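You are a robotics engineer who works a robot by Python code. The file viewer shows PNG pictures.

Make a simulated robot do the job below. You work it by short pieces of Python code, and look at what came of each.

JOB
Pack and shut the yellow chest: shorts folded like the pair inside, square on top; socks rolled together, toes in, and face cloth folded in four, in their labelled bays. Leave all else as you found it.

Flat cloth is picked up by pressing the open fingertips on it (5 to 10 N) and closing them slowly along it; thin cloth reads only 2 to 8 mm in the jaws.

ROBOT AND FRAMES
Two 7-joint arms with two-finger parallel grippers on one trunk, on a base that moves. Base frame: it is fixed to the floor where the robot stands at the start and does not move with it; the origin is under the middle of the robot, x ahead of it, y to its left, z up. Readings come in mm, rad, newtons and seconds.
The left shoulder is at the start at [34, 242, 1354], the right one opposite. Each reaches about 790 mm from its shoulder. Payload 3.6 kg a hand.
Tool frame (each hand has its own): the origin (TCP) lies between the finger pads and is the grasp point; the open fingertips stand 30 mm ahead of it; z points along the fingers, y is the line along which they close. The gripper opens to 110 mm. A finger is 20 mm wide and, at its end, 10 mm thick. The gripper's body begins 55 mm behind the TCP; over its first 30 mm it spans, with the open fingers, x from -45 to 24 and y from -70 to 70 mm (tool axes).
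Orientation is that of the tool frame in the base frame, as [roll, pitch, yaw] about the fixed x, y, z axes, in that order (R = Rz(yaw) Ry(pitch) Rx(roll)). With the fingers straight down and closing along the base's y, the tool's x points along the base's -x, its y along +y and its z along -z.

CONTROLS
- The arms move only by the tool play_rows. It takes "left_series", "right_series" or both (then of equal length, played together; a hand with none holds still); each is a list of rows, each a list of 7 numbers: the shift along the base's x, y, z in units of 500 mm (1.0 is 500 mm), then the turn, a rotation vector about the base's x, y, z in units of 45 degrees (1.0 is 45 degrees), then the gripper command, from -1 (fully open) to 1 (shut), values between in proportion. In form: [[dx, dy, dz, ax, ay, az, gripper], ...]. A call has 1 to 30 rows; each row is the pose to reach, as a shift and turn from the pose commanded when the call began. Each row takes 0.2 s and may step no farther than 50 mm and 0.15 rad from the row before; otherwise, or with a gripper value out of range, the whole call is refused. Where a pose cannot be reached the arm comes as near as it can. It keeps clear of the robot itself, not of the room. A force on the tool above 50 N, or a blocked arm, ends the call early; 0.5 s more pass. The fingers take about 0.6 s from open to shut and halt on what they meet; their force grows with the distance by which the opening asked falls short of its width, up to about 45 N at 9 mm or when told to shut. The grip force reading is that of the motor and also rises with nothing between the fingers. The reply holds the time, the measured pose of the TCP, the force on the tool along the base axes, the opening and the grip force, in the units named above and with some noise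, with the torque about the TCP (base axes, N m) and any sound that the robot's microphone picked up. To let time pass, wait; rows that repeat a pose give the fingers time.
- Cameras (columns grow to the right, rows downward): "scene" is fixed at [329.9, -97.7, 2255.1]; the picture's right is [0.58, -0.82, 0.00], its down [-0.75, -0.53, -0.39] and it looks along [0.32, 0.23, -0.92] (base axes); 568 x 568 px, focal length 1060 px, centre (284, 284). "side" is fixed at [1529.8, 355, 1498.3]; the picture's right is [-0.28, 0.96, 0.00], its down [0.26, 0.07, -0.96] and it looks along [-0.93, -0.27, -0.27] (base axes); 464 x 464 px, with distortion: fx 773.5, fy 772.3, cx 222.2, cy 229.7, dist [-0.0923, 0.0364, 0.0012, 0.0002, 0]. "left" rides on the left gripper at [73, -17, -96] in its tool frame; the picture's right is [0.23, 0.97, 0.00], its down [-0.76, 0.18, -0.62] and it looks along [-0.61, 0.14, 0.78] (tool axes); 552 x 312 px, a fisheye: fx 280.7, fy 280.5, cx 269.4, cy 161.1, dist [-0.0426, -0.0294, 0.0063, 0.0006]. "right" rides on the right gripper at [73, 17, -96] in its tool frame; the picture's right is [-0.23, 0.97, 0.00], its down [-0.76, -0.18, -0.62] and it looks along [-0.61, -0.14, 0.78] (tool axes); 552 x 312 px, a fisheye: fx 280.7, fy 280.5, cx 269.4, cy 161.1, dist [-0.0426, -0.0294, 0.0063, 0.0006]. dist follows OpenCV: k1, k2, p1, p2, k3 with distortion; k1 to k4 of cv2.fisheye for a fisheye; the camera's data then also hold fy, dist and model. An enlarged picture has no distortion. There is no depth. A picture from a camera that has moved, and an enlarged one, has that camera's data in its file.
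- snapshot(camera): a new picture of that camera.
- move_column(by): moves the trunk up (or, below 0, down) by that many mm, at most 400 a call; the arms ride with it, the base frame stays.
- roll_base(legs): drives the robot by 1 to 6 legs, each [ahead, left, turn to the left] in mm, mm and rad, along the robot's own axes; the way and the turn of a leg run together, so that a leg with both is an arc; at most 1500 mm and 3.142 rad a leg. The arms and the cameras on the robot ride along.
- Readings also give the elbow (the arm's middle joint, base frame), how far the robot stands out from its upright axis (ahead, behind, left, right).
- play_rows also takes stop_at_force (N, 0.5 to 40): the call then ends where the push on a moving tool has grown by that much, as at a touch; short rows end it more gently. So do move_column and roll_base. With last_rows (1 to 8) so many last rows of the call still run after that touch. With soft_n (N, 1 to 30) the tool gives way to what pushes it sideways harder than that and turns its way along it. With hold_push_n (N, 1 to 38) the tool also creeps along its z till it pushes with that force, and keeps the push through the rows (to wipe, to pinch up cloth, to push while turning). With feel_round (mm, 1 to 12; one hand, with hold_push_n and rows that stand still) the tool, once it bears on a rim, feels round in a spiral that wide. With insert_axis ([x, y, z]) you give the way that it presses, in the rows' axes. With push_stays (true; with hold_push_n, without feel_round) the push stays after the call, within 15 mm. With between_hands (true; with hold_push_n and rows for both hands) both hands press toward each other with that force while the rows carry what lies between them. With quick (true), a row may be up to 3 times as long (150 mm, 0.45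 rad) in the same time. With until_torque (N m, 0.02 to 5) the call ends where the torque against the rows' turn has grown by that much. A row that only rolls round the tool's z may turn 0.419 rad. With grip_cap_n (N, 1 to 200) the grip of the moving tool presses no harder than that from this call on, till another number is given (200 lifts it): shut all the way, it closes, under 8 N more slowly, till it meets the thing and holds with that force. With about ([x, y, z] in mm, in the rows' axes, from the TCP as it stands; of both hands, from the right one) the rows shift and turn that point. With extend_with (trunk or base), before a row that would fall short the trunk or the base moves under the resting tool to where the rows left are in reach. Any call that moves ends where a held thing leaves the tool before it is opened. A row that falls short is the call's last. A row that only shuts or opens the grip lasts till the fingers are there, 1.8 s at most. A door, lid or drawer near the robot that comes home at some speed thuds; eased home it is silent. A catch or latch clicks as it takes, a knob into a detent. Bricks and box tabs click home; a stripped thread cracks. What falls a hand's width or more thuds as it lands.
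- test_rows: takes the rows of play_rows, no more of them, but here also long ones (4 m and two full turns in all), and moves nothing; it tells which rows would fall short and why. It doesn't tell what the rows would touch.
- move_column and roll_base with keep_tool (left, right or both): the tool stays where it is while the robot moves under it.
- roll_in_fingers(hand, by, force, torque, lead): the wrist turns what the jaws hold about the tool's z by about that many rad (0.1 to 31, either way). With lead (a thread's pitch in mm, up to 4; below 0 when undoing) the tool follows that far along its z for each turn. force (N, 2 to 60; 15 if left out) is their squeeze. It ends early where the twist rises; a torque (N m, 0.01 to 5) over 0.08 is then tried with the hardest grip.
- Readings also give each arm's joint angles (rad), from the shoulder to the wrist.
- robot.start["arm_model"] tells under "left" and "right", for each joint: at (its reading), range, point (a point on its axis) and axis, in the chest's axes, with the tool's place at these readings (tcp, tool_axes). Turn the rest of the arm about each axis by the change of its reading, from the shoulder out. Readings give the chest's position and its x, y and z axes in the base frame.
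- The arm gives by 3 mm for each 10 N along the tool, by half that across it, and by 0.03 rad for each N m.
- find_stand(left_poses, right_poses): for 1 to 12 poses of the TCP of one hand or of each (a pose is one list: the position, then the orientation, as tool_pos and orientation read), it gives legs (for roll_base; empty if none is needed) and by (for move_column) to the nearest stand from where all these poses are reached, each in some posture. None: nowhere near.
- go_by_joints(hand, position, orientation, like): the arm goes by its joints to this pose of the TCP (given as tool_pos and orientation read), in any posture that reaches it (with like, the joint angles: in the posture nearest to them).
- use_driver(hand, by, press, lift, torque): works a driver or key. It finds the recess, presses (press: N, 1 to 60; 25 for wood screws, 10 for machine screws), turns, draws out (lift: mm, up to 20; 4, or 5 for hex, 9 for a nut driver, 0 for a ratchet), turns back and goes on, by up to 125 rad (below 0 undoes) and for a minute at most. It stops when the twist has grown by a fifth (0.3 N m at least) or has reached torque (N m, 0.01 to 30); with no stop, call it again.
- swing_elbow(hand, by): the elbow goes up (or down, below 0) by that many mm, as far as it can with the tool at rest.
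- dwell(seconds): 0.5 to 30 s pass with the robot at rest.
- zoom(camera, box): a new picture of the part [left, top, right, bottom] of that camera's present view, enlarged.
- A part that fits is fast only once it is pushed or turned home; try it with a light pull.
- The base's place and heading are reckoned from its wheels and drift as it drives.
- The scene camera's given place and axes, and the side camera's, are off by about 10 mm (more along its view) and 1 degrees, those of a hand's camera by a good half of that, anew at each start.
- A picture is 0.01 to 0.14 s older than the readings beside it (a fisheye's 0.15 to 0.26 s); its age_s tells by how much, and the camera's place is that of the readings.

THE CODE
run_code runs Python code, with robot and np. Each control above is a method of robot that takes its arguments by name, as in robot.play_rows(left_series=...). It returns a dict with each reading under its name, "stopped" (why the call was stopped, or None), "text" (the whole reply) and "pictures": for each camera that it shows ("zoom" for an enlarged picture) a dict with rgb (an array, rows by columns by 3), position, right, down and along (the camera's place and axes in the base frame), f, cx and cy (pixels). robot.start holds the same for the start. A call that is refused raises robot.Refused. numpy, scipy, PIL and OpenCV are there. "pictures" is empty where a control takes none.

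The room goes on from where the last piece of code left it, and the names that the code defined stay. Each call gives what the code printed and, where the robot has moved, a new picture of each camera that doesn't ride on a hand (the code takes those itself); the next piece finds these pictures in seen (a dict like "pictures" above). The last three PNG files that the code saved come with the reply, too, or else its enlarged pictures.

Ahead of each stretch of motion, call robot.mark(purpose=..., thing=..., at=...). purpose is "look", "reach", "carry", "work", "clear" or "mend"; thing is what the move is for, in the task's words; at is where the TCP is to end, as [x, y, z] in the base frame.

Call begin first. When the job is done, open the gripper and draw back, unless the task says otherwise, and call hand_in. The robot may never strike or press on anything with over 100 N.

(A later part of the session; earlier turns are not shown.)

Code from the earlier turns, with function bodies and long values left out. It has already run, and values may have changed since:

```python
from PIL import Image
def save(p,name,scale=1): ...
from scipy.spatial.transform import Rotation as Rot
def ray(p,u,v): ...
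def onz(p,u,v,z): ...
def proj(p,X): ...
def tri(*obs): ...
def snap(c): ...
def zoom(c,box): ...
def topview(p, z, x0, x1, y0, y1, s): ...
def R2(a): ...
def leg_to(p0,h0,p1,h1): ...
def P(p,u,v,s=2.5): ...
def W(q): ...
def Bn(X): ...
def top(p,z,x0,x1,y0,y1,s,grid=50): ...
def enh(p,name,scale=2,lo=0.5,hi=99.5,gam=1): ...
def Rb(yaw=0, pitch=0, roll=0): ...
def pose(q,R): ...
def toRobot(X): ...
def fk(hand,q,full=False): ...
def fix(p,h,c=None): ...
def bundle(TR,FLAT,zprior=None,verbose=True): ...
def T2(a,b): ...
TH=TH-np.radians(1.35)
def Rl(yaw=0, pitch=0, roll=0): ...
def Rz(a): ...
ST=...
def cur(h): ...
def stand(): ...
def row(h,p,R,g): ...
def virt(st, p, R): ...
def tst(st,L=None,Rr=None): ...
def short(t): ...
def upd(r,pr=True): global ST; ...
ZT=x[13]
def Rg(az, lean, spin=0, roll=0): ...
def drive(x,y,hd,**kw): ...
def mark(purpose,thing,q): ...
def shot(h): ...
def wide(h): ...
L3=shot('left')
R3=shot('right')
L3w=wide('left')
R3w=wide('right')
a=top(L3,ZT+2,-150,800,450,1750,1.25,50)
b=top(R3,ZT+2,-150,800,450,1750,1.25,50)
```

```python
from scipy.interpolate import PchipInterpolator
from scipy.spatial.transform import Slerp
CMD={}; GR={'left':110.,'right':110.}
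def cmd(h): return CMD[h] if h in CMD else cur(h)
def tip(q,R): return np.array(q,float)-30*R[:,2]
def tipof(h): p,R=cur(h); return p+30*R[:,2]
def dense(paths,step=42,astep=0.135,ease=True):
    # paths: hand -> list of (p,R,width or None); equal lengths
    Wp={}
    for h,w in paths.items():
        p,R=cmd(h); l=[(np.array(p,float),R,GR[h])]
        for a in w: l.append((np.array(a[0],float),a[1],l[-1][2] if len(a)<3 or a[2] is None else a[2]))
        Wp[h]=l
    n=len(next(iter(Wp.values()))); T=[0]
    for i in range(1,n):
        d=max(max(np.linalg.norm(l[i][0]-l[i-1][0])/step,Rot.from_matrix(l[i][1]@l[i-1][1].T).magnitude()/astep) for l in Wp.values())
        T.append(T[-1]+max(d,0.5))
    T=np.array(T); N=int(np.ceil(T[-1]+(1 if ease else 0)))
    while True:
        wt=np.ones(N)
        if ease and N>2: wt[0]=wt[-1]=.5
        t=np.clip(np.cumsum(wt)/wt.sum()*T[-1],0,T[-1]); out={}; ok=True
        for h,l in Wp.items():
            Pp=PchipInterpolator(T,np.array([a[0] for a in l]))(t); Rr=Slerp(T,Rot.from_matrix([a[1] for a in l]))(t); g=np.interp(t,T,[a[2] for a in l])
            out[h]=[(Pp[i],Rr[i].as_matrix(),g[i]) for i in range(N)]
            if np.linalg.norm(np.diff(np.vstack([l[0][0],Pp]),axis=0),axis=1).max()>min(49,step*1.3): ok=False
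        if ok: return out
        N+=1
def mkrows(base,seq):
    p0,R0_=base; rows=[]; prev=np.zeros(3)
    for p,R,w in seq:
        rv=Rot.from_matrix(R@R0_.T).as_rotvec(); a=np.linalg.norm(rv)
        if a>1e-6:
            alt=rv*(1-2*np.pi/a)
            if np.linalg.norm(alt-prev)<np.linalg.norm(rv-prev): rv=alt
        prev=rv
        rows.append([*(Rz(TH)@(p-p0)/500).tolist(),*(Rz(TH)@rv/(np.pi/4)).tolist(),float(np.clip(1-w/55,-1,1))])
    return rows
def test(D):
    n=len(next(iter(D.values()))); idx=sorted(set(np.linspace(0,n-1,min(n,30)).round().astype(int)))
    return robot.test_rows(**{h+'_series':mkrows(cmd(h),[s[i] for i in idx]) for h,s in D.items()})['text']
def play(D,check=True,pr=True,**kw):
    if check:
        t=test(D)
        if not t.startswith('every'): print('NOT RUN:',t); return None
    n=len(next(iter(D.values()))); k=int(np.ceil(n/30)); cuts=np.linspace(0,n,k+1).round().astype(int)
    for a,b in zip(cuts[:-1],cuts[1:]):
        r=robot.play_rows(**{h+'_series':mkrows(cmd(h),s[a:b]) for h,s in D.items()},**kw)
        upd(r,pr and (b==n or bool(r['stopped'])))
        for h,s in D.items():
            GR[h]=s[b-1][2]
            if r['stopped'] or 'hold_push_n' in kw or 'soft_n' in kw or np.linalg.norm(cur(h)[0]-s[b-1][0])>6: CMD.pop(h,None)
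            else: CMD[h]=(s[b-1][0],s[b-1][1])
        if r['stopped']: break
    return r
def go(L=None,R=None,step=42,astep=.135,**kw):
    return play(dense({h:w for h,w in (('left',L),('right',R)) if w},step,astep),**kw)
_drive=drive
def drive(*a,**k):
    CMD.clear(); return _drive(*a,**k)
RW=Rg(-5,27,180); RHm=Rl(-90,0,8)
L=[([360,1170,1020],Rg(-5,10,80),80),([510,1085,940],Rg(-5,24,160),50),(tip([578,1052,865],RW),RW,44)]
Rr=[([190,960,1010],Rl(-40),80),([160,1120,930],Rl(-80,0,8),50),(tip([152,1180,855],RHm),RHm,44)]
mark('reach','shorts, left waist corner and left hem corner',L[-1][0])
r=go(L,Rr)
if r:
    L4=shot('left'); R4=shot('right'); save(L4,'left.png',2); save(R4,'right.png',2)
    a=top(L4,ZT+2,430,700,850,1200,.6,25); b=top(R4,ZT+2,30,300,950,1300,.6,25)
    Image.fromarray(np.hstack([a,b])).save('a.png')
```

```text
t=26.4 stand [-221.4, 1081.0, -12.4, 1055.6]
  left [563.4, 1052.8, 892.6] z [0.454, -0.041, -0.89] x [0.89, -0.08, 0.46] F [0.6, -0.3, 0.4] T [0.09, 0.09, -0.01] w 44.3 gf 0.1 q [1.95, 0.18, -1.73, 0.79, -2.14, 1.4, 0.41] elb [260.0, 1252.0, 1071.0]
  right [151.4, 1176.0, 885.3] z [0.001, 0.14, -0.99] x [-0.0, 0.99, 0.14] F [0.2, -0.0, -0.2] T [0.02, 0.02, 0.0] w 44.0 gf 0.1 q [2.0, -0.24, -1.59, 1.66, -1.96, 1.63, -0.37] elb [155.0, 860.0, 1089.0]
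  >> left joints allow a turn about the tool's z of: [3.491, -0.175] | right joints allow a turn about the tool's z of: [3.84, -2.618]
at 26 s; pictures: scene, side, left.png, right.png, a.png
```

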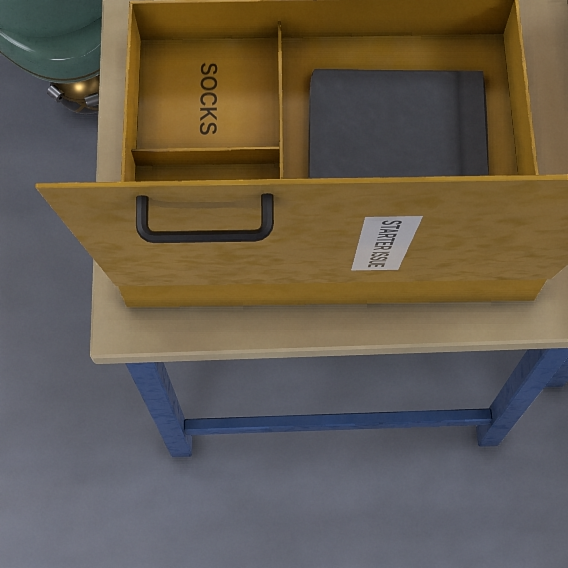

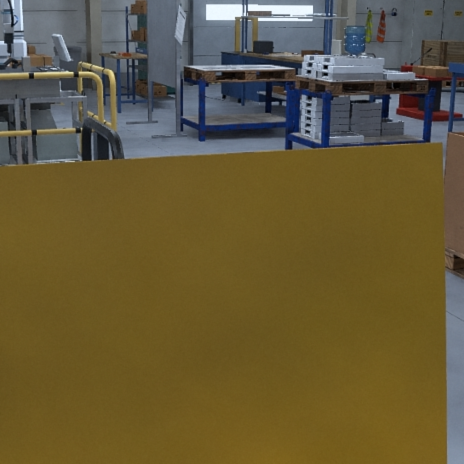

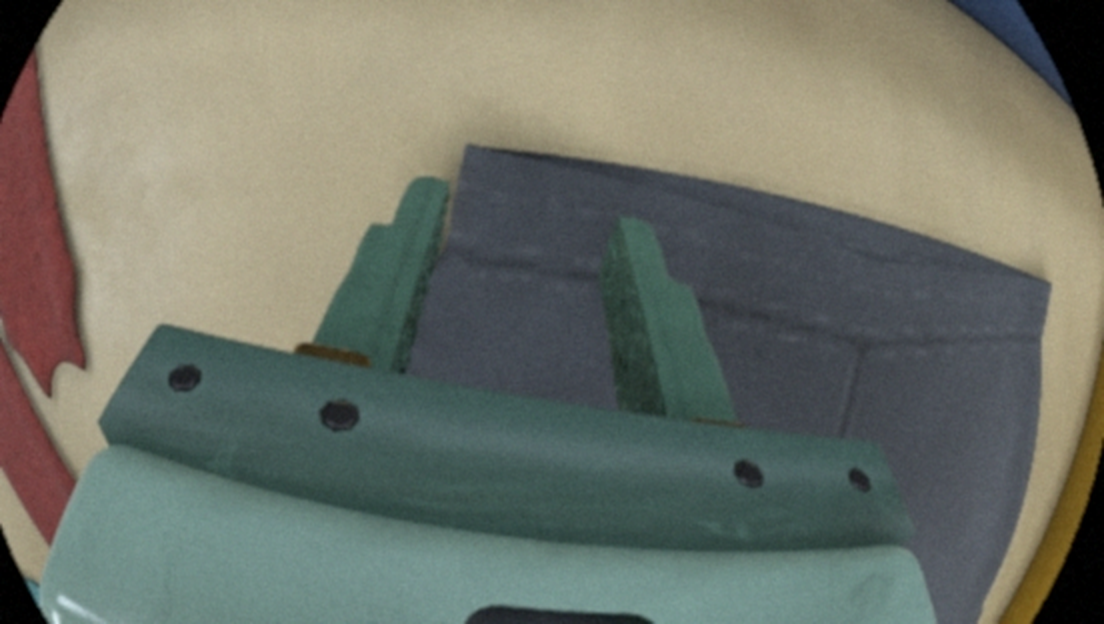

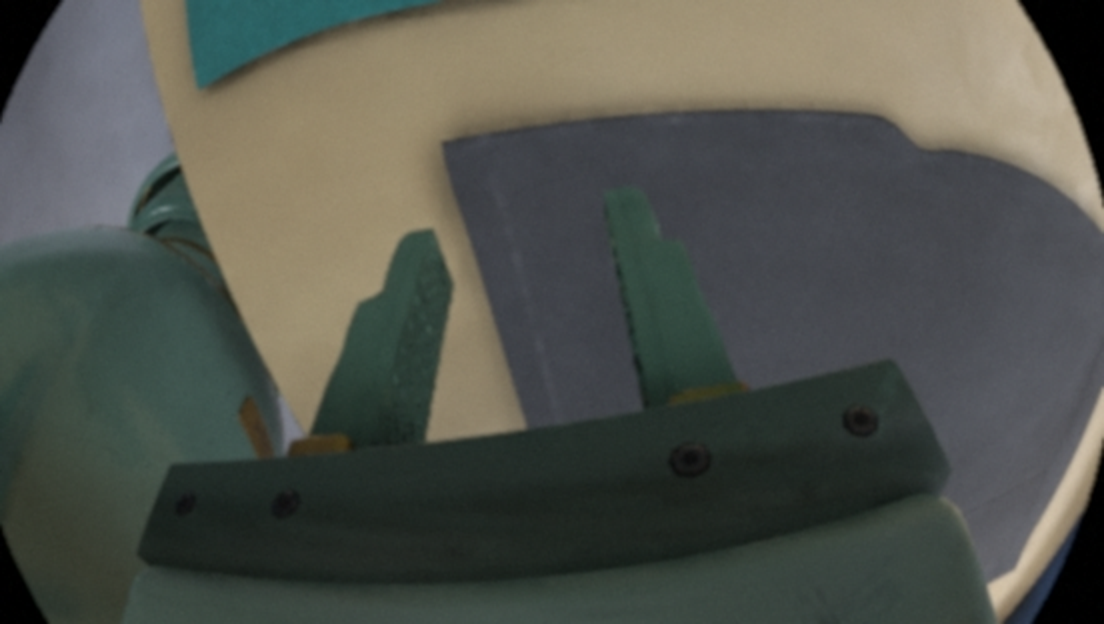

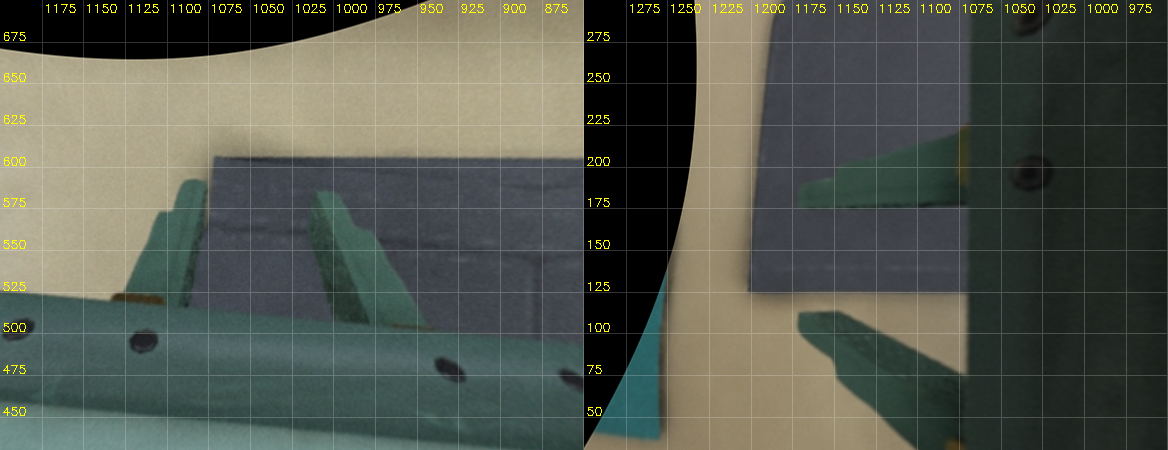

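```python
L=[(tip([579,1041,819],RW),RW,44)]; Rr=[(tip([157,1184,816],RHm),RHm,44)]
mark('reach','shorts, left waist corner and left hem corner',tip([584,1040,808],RW))
r=go(L,Rr,step=25)
def still(hands,n): return {h:[(cmd(h)[0],cmd(h)[1],GR[h])]*n for h in hands}
r=play(still(['left','right'],8),check=False,hold_push_n=7)
print(tipof('left'),tipof('right'))
def closeup(h,name=None,box=None):
    z=fix(zoom(h,box or ([190,40,370,220])),h); return z
zl=closeup('left'); zr=closeup('right')
Image.fromarray(np.hstack([zl['rgb'],zr['rgb']]).astype('uint8')).save('a.png')
```

```text
t=27.5 stand [-221.4, 1081.0, -12.4, 1055.6]
  left [564.8, 1042.5, 847.2] z [0.454, -0.04, -0.89] x [0.89, -0.08, 0.46] F [0.4, -0.5, 0.7] T [0.13, 0.07, 0.01] w 44.3 gf 0.1 q [1.86, 0.12, -1.73, 0.71, -2.16, 1.32, 0.44] elb [257.0, 1236.0, 1044.0]
  right [156.0, 1179.6, 845.5] z [0.001, 0.14, -0.99] x [-0.0, 0.99, 0.14] F [0.2, -0.0, -0.2] T [0.02, 0.02, 0.01] w 44.0 gf 0.0 q [1.93, -0.26, -1.67, 1.64, -2.0, 1.57, -0.36] elb [156.0, 865.0, 1066.0]
  >> left joints allow a turn about the tool's z of: [3.491, -1.92] | right joints allow a turn about the tool's z of: [3.84, -2.618]
t=29.4 stand [-221.4, 1081.0, -12.4, 1055.8]
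  left [570.9, 1040.9, 835.4] z [0.452, -0.039, -0.891] x [0.89, -0.08, 0.45] F [-2.0, 0.2, 5.2] T [0.13, 0.11, 0.01] w 44.3 gf 0.0 q [1.83, 0.07, -1.72, 0.6, -2.14, 1.29, 0.39] elb [254.0, 1221.0, 1034.0]
  right [156.0, 1181.9, 831.9] z [0.001, 0.14, -0.99] x [0.0, 0.99, 0.14] F [1.0, -1.1, 5.7] T [-0.07, 0.1, 0.03] w 44.0 gf 0.1 q [1.9, -0.27, -1.69, 1.62, -2.01, 1.55, -0.35] elb [156.0, 868.0, 1057.0]
  >> left joints allow a turn about the tool's z of: [3.316, -2.618] | right joints allow a turn about the tool's z of: [3.142, -2.618]
[ 584.48370383 1039.72764034  808.66655353] [ 156.03897217 1186.04742185  802.19352258]
at 29 s; pictures: scene, side, a.png
```

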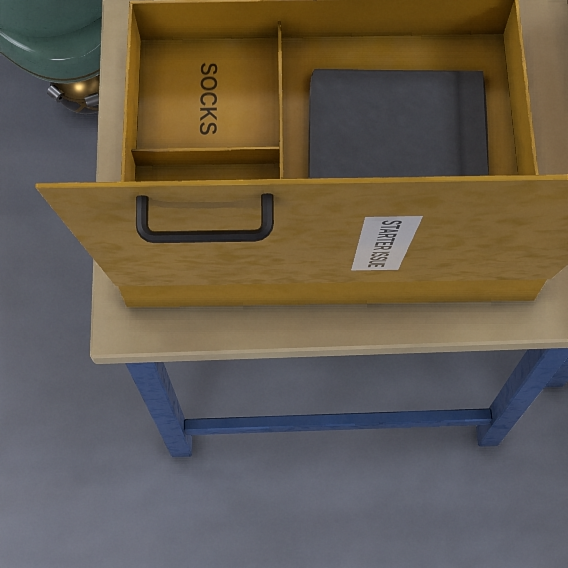

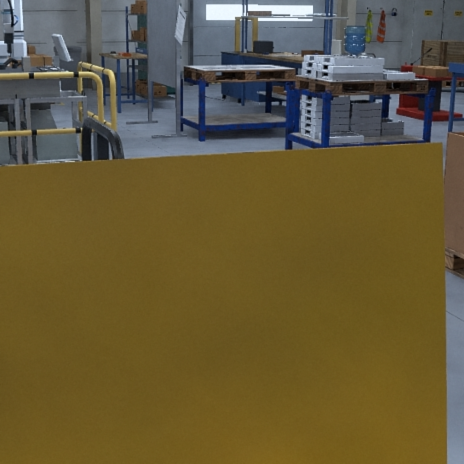

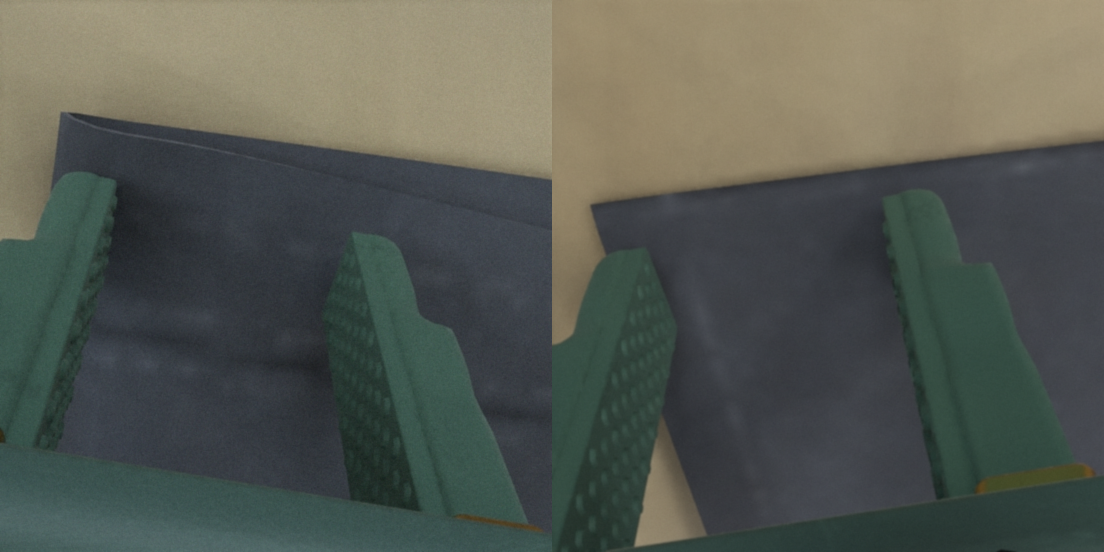

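```python
def pinch(shifts,n=10,push=7,pre=1,**kw):
    D={}
    for h,sh in shifts.items():
        p,R=cmd(h); w0=GR[h]; sh=np.array(sh,float)
        D[h]=[(p,R,w0)]*pre+[(p+sh*(i+1)/n,R,w0*(1-(i+1)/n)) for i in range(n)]+[(p+sh,R,0)]*3
    return play(D,check=False,hold_push_n=push,**kw)
mark('work','shorts, pinch the two left corners',cur('left')[0]+[0,-18,0])
r=pinch({'left':[-1.6,-18,0],'right':[18,0,0]})
zl=closeup('left'); zr=closeup('right')
Image.fromarray(np.hstack([zl['rgb'],zr['rgb']]).astype('uint8')).save('a.png')
```

```text
t=31.2 stand [-221.4, 1080.9, -12.4, 1055.4] STOPPED: stopped in row 7 (right hand): the arm was blocked (hand on the other arm); the commanded pose is now the measured one
  left [572.8, 1036.3, 835.6] z [0.456, -0.038, -0.889] x [0.89, -0.07, 0.46] F [-1.1, -0.0, 2.0] T [0.02, 0.07, -0.02] w 15.4 gf 1.5 q [1.82, 0.04, -1.72, 0.55, -2.14, 1.28, 0.38] elb [252.0, 1211.0, 1033.0]
  right [162.2, 1181.2, 832.1] z [-0.004, 0.136, -0.991] x [-0.0, 0.99, 0.14] F [1.5, -0.2, 2.0] T [0.02, 0.01, 0.01] w 8.4 gf 1.5 q [1.9, -0.27, -1.69, 1.6, -2.0, 1.55, -0.38] elb [156.0, 868.0, 1058.0]
  >> left joints allow a turn about the tool's z of: [3.316, -0.349] | right joints allow a turn about the tool's z of: [0.698, -2.618] | the left upper arm leant on something, up to 42 N | hardest press of base, trunk or arm so far: 40 N | stops so far: 1 | stopped in row 7 (right hand): the arm was blocked (hand on the other arm); the commanded pose is now the measured one
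at 31 s; hardest press of base, trunk or arm so far: 40 N; pictures: scene, side, a.png
```

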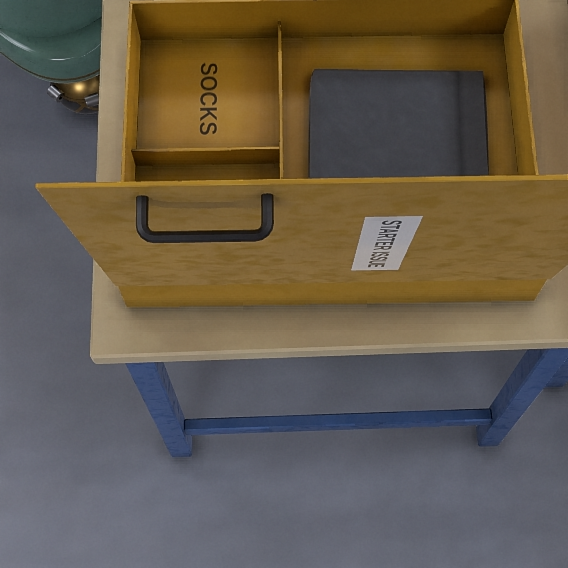

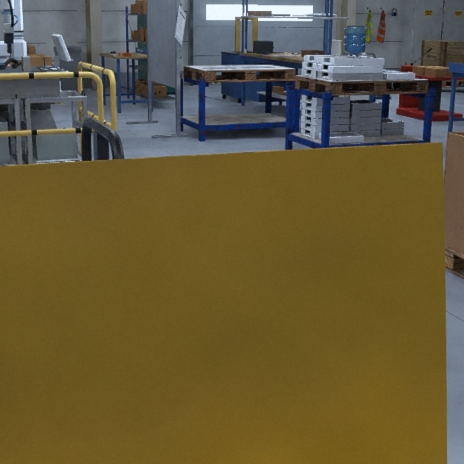

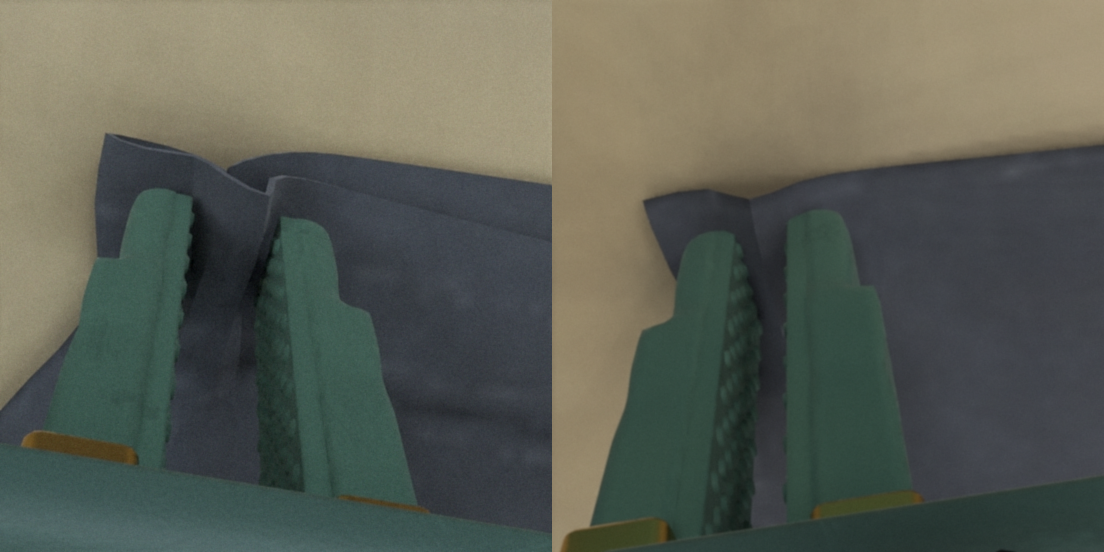

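```python
def chestT():
    C=np.array(ST['chest axes']); return Bn(ST['chest position']),Rz(-TH)@C.T
def skel(h,q=None):
    q=ST[h+'_joint angles'] if q is None else q
    p,R,pts,axs=fk(h,q,True); c,A=chestT(); return np.vstack([pts[[1,3,5]],p])@A.T+c
def segd(a0,a1,b0,b1):
    s=np.linspace(0,1,40)[:,None]; A=a0+s*(a1-a0); B=b0+s*(b1-b0)
    return np.linalg.norm(A[:,None]-B[None],axis=2).min()
def armgap():
    a,b=skel('left'),skel('right'); return min(segd(a[i],a[i+1],b[j],b[j+1]) for i in range(3) for j in range(3))
print(skel('left').round(),skel('right').round(),armgap())
GR['left']=15;GR['right']=8
mark('work','shorts, pinch the two left corners',cur('left')[0])
D={h:[(*cur(h),w) for w in ws] for h,ws in (('left',[10,5,0,0]),('right',[4,0,0,0]))}
r=play(D,check=False)
print(armgap())
zl=closeup('left'); zr=closeup('right')
Image.fromarray(np.hstack([zl['rgb'],zr['rgb']]).astype('uint8')).save('a.png')
```

```text
[[ -50. 1294. 1050.]
 [ 251. 1211. 1033.]
 [ 486. 1043. 1005.]
 [ 572. 1036.  836.]] [[-154.  822. 1050.]
 [ 155.  868. 1058.]
 [ 163. 1155. 1021.]
 [ 162. 1181.  833.]] 79.1231507742818
t=32.7 stand [-221.4, 1081.0, -12.4, 1055.6]
  left [573.3, 1037.3, 835.6] z [0.454, -0.038, -0.89] x [0.89, -0.07, 0.46] F [-1.6, -1.2, 3.3] T [0.05, 0.12, -0.03] w 7.3 gf 41.1 q [1.82, 0.04, -1.71, 0.55, -2.13, 1.28, 0.37] elb [251.0, 1212.0, 1033.0]
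  right [162.2, 1181.5, 832.1] z [-0.005, 0.136, -0.991] x [-0.01, 0.99, 0.14] F [1.5, -0.3, 1.6] T [0.03, 0.01, 0.01] w 4.3 gf 26.8 q [1.9, -0.27, -1.69, 1.59, -2.0, 1.55, -0.39] elb [156.0, 870.0, 1058.0]
  >> left joints allow a turn about the tool's z of: [3.316, -0.349] | right joints allow a turn about the tool's z of: [0.698, -2.618] | the left upper arm leant on something, up to 38 N | hardest press of base, trunk or arm so far: 40 N | stops so far: 1
78.89466331851358
at 33 s; hardest press of base, trunk or arm so far: 40 N; pictures: scene, side, a.png
```

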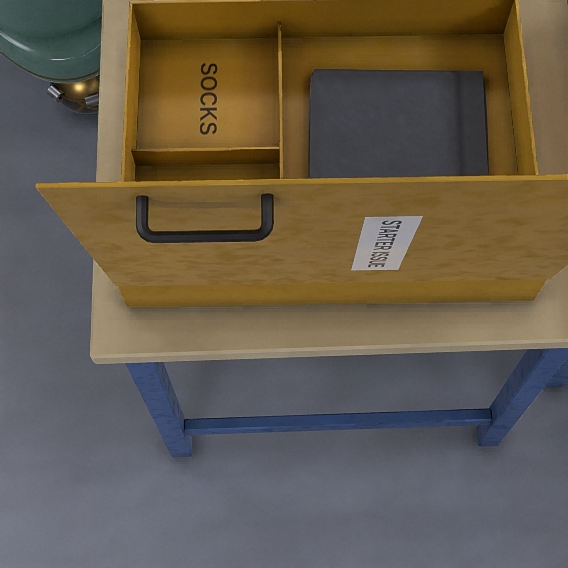

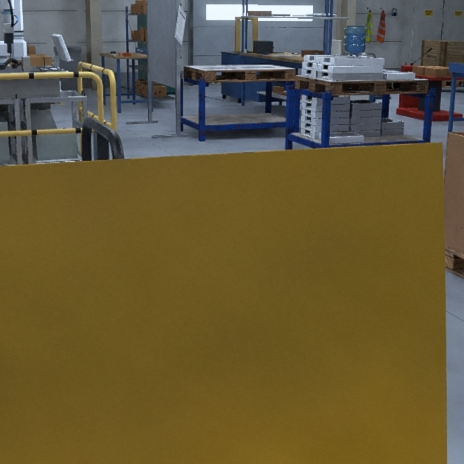

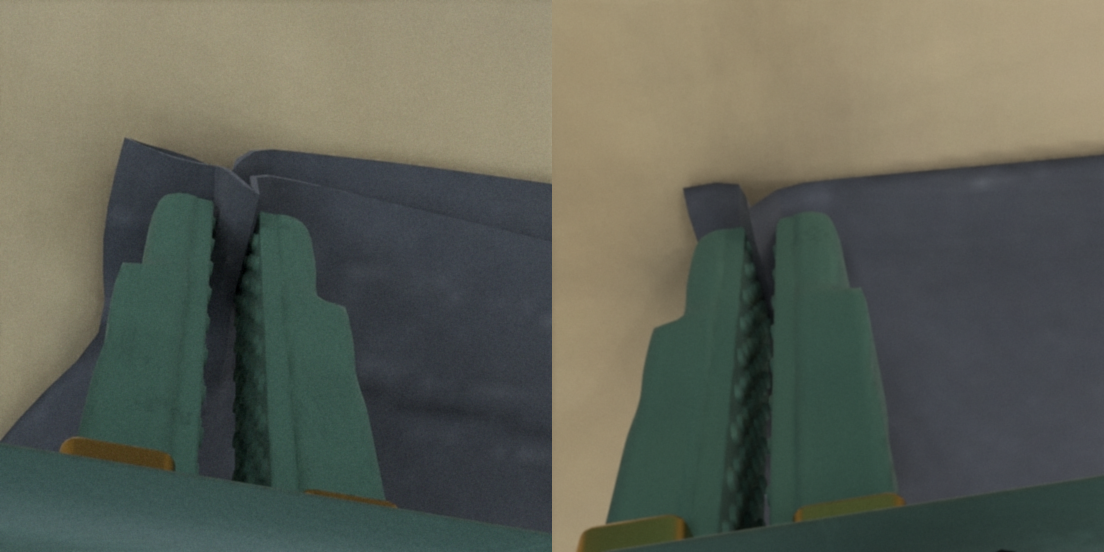

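```python
CMD.clear()
RW1=Rg(-5,38,180); Rh1=Rl(-90,0,16); Rh2=Rl(-90,0,28)
pl,Rl0=cur('left')
L=[(pl+[0,0,2],Rl0,0),(tip([585,1027,835],Rg(-5,30,180)),Rg(-5,30,180),0),(tip([583,1000,882],RW1),RW1,0)]
Rr=[(tip([162,1178,818],Rh1),Rh1,0),(tip([166,1140,915],Rl(-90,0,21)),Rl(-90,0,21),0),(tip([175,1040,1055],Rh2),Rh2,0)]
mark('work','shorts, fold the left half over',Rr[-1][0])
r=go(L,Rr,step=28)
print(armgap())
def both(scale=2):
    global PL,PR
    PL=wide('left'); PR=wide('right')
    Image.fromarray(np.hstack([PL['rgb'],PR['rgb']]).astype('uint8')).resize((1546,773),Image.LANCZOS).save('w.png')
    global SL,SR
    SL=shot('left'); SR=shot('right'); save(SL,'left.png',scale); save(SR,'right.png',scale)
both()
```

```text
NOT RUN: right hand would fall short: row 2, 3, 4, 5, 6, 7 (row 2: the arm would meet the other arm; short by 5.0 mm and 0.017 rad; another posture of the arm reaches the last pose; with extend_with the robot looks for a place from which the rows are in reach)
78.89466331851358
at 33 s; hardest press of base, trunk or arm so far: 40 N; pictures: scene, side, w.png, left.png, right.png
```

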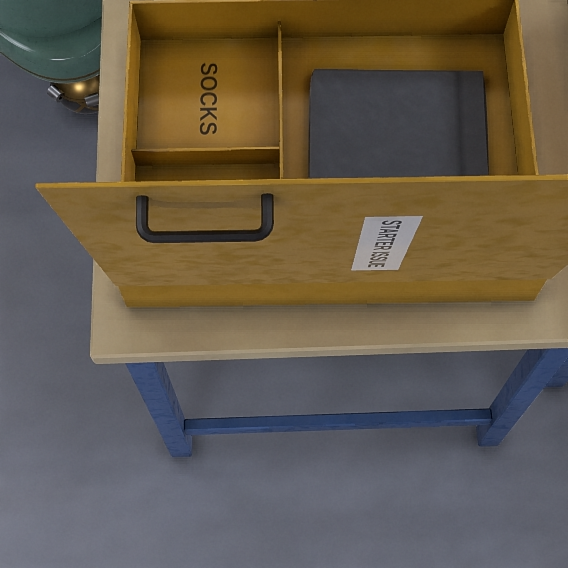

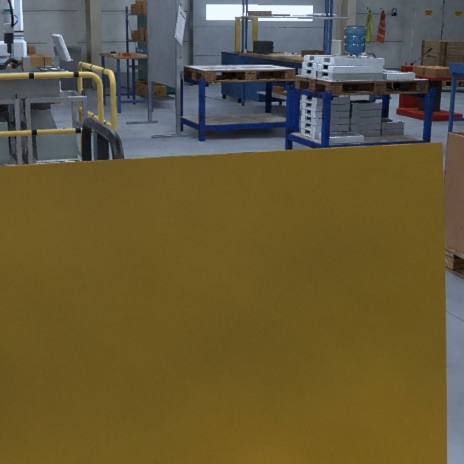

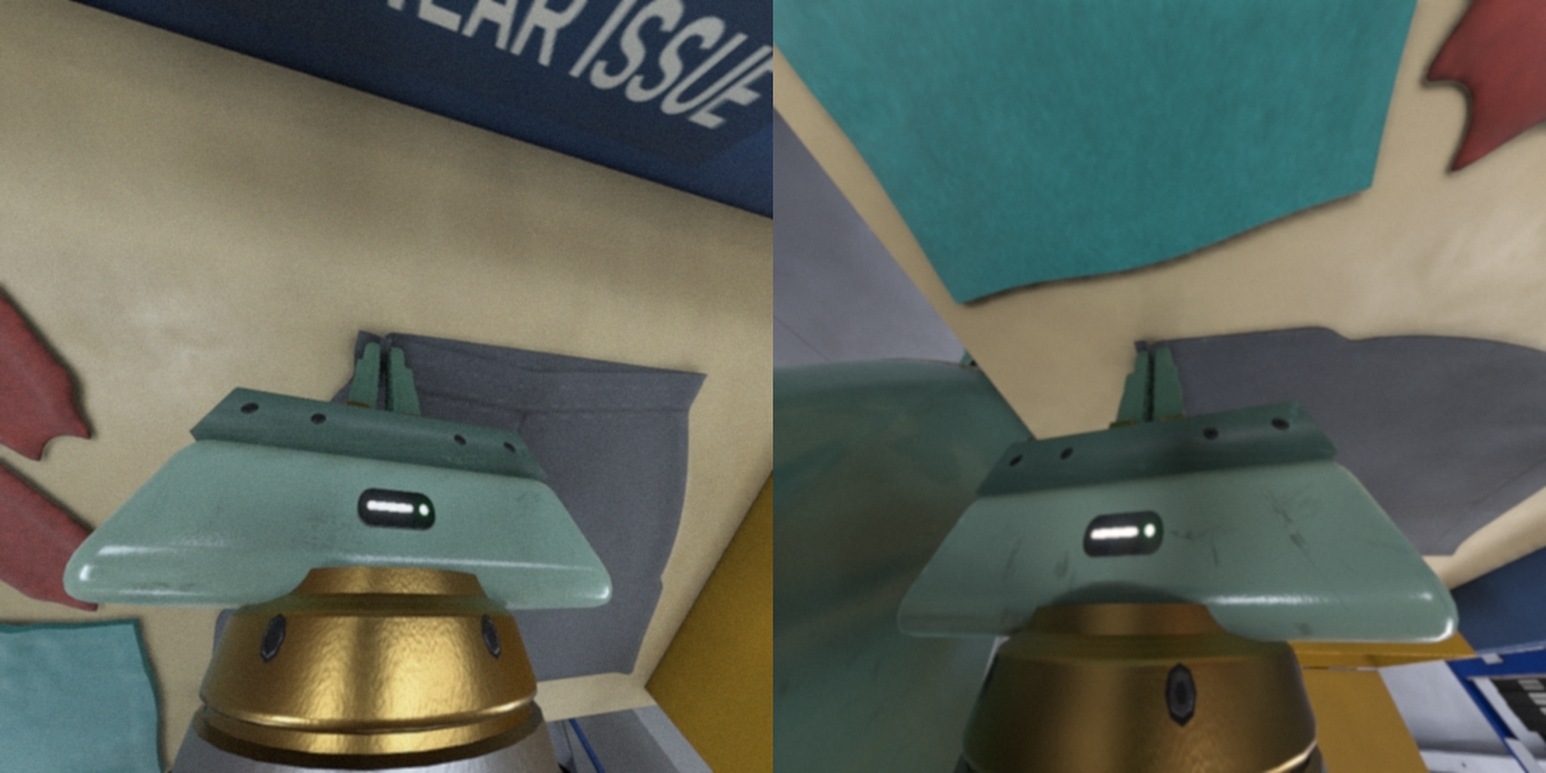

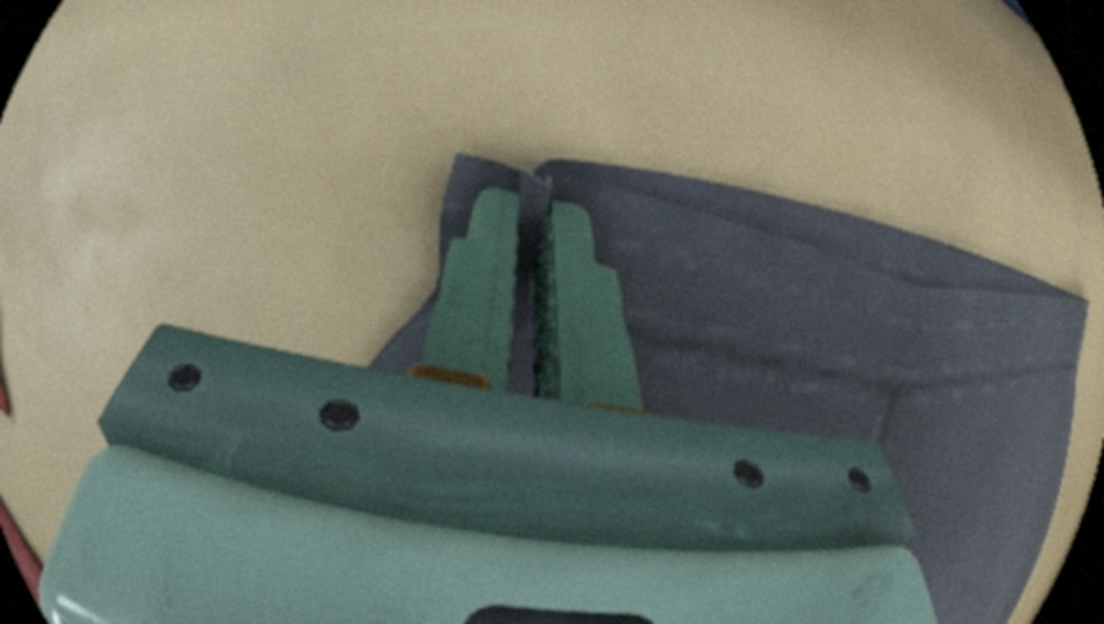

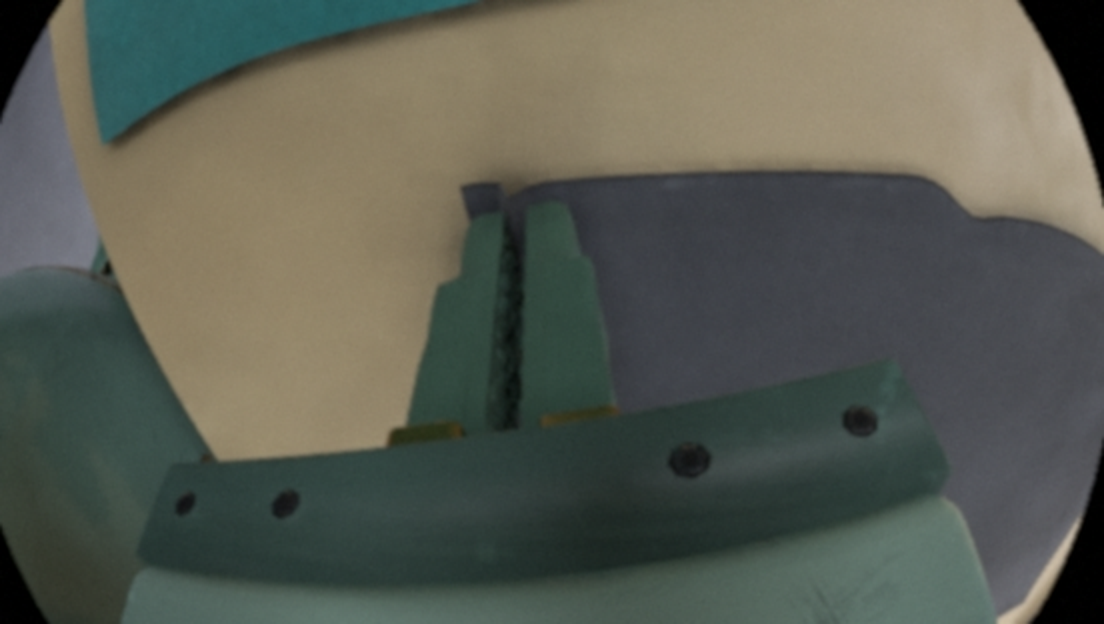

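```python
L=[(pl+[-1,0,6],Rl0,0),(tip([585,1034,822],Rg(-5,31,180)),Rg(-5,31,180),0),(tip([585,1024,842],Rg(-5,34,180)),Rg(-5,34,180),0),(tip([583,1000,882],RW1),RW1,0)]
for v in [((1160,810,10),(1110,835,16),(1065,920,22)),((1150,810,10),(1085,835,16),(1040,920,24))]:
    Rr=[(tip([162+3*i,y,z],Rl(-90,0,a)),Rl(-90,0,a),0) for i,(y,z,a) in enumerate(v)]+[(tip([175,1030,1055],Rh2),Rh2,0)]
    D=dense({'left':L,'right':Rr},28); t=test(D); print(v,t)
    if t.startswith('every'): break
if t.startswith('every'):
    mark('work','shorts, fold the left half over',Rr[-1][0])
    r=play(D,check=False); print(armgap()); both()
```

```text
((1160, 810, 10), (1110, 835, 16), (1065, 920, 22)) every row is in reach
t=35.8 stand [-221.4, 1081.0, -12.4, 1055.4]
  left [563.9, 1000.2, 903.6] z [0.613, -0.051, -0.789] x [0.79, -0.08, 0.61] F [-0.6, -0.6, 0.5] T [0.14, 0.13, 0.02] w 7.0 gf 40.0 q [1.95, 0.09, -1.76, 0.84, -2.3, 1.29, 0.65] elb [255.0, 1227.0, 1072.0]
  right [176.5, 1015.7, 1080.4] z [0.0, 0.472, -0.881] x [0.01, 0.88, 0.47] F [1.6, -0.5, -2.0] T [0.08, -0.01, 0.01] w 3.5 gf 44.8 q [2.15, 0.4, -1.23, 1.89, -1.58, 1.7, -0.68] elb [100.0, 666.0, 1145.0]
  >> left joints allow a turn about the tool's z of: [3.665, -2.443] | right joints allow a turn about the tool's z of: [3.665, -2.269] | the right wrist leant on something, up to 36 N | hardest press of base, trunk or arm so far: 40 N | stops so far: 1
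200.1850822768414
at 38 s; hardest press of base, trunk or arm so far: 40 N; pictures: scene, side, w.png, left.png, right.png
```

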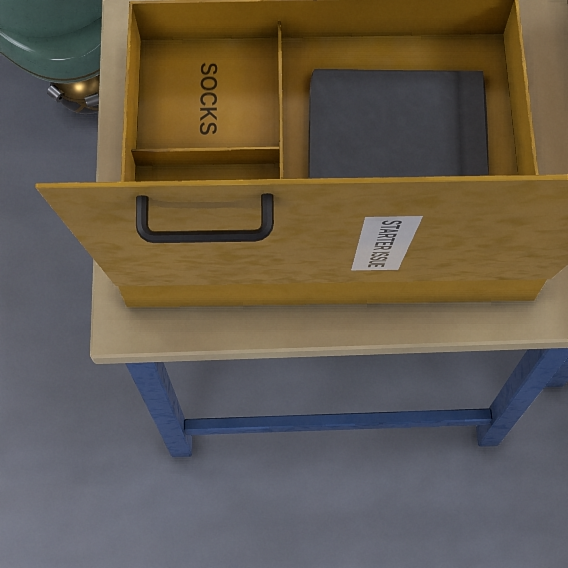

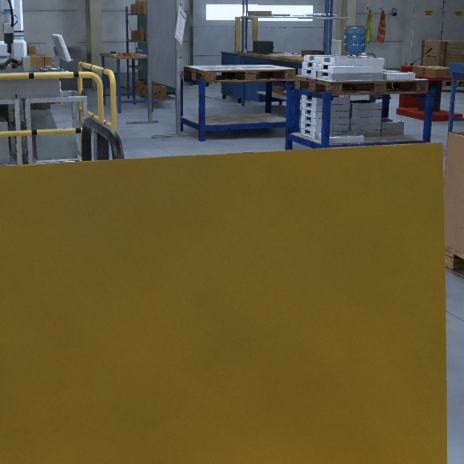

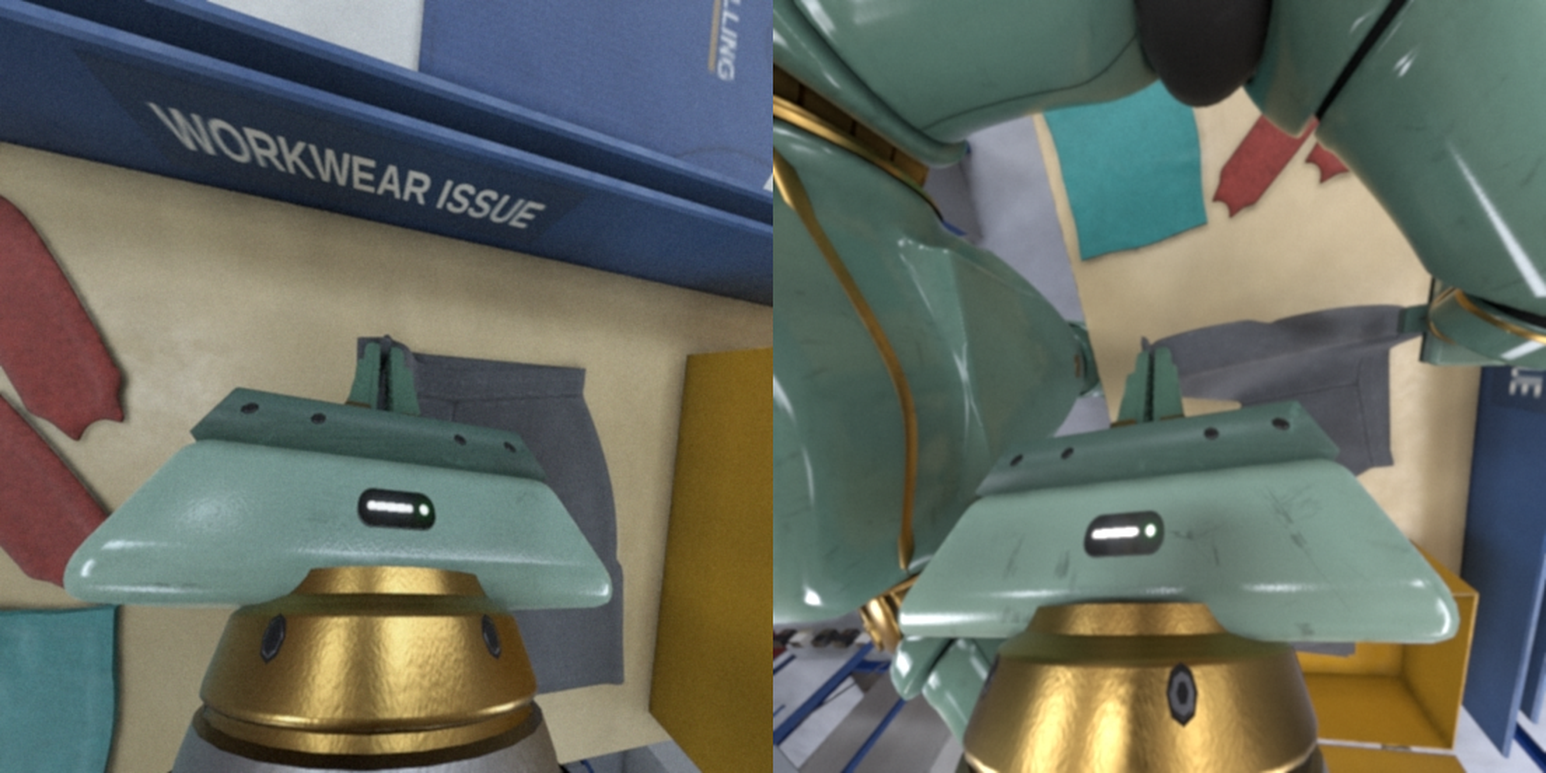

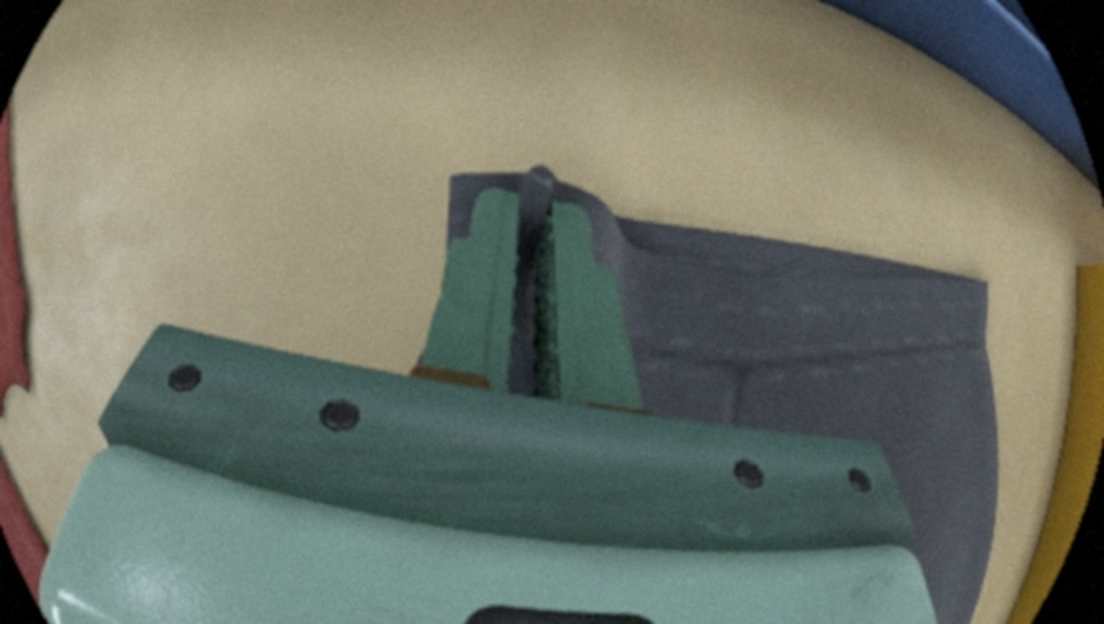

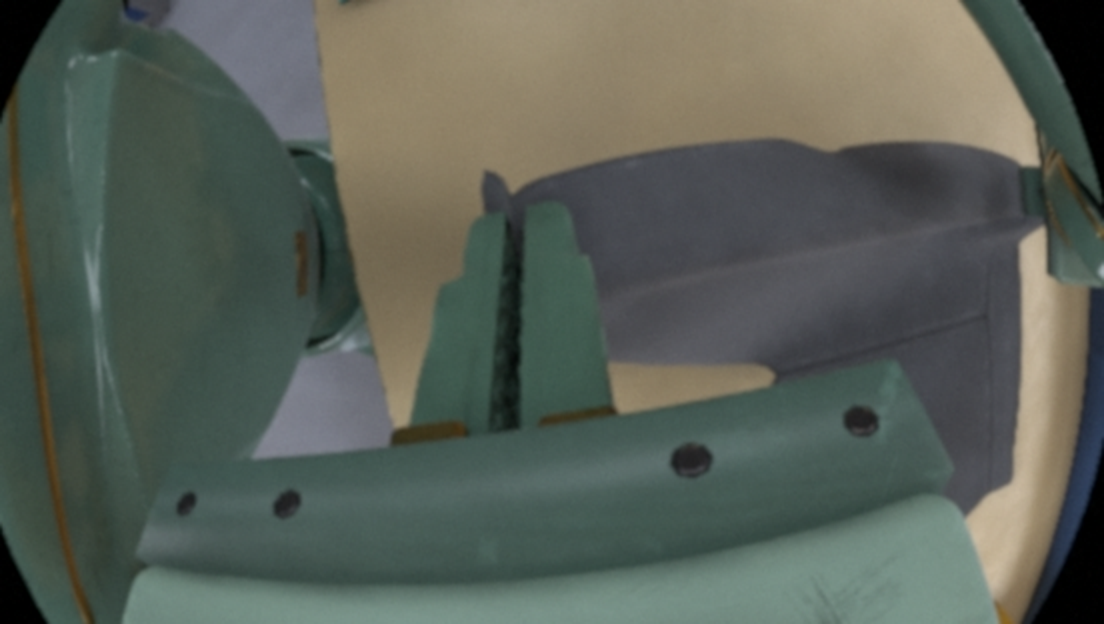

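```python
print('waist R corner',Bn(onz(SL,987/2,283/2,ZT+3)).round(),'hem R corner',Bn(onz(PL,623/1.4,683/1.4,ZT+2)).round())
x0,y0,h0,_=stand()
mark('work','shorts, fold the left half over',cur('right')[0]+[0,-225,0])
r=drive(x0,y0-225,h0)
print(tipof('left'),tipof('right'),armgap())
both()
```

```text
waist R corner [610. 688. 805.] hem R corner [130. 570. 804.]
leg [  48.31  -219.753    0.   ]
t=39.7 stand [-220.2, 862.8, -12.6, 1055.6]
  left [563.6, 774.1, 904.3] z [0.611, -0.056, -0.789] x [0.79, -0.08, 0.61] F [-0.8, -0.4, 0.7] T [0.12, 0.11, 0.01] w 7.0 gf 40.1 q [1.95, 0.09, -1.76, 0.83, -2.29, 1.28, 0.65] elb [256.0, 1001.0, 1072.0]
  right [175.7, 791.8, 1080.5] z [0.006, 0.471, -0.882] x [0.01, 0.88, 0.47] F [1.0, 0.2, -1.5] T [-0.0, -0.07, -0.02] w 3.5 gf 44.5 q [2.16, 0.4, -1.23, 1.9, -1.58, 1.69, -0.68] elb [99.0, 442.0, 1145.0]
  >> hardest press of base, trunk or arm so far: 40 N | stops so far: 1
[581.95961074 772.4397657  880.61888816] [ 175.9019377   805.90731268 1054.0441509 ] 200.110501221001
at 42 s; hardest press of base, trunk or arm so far: 40 N; pictures: scene, side, w.png, left.png, right.png
```

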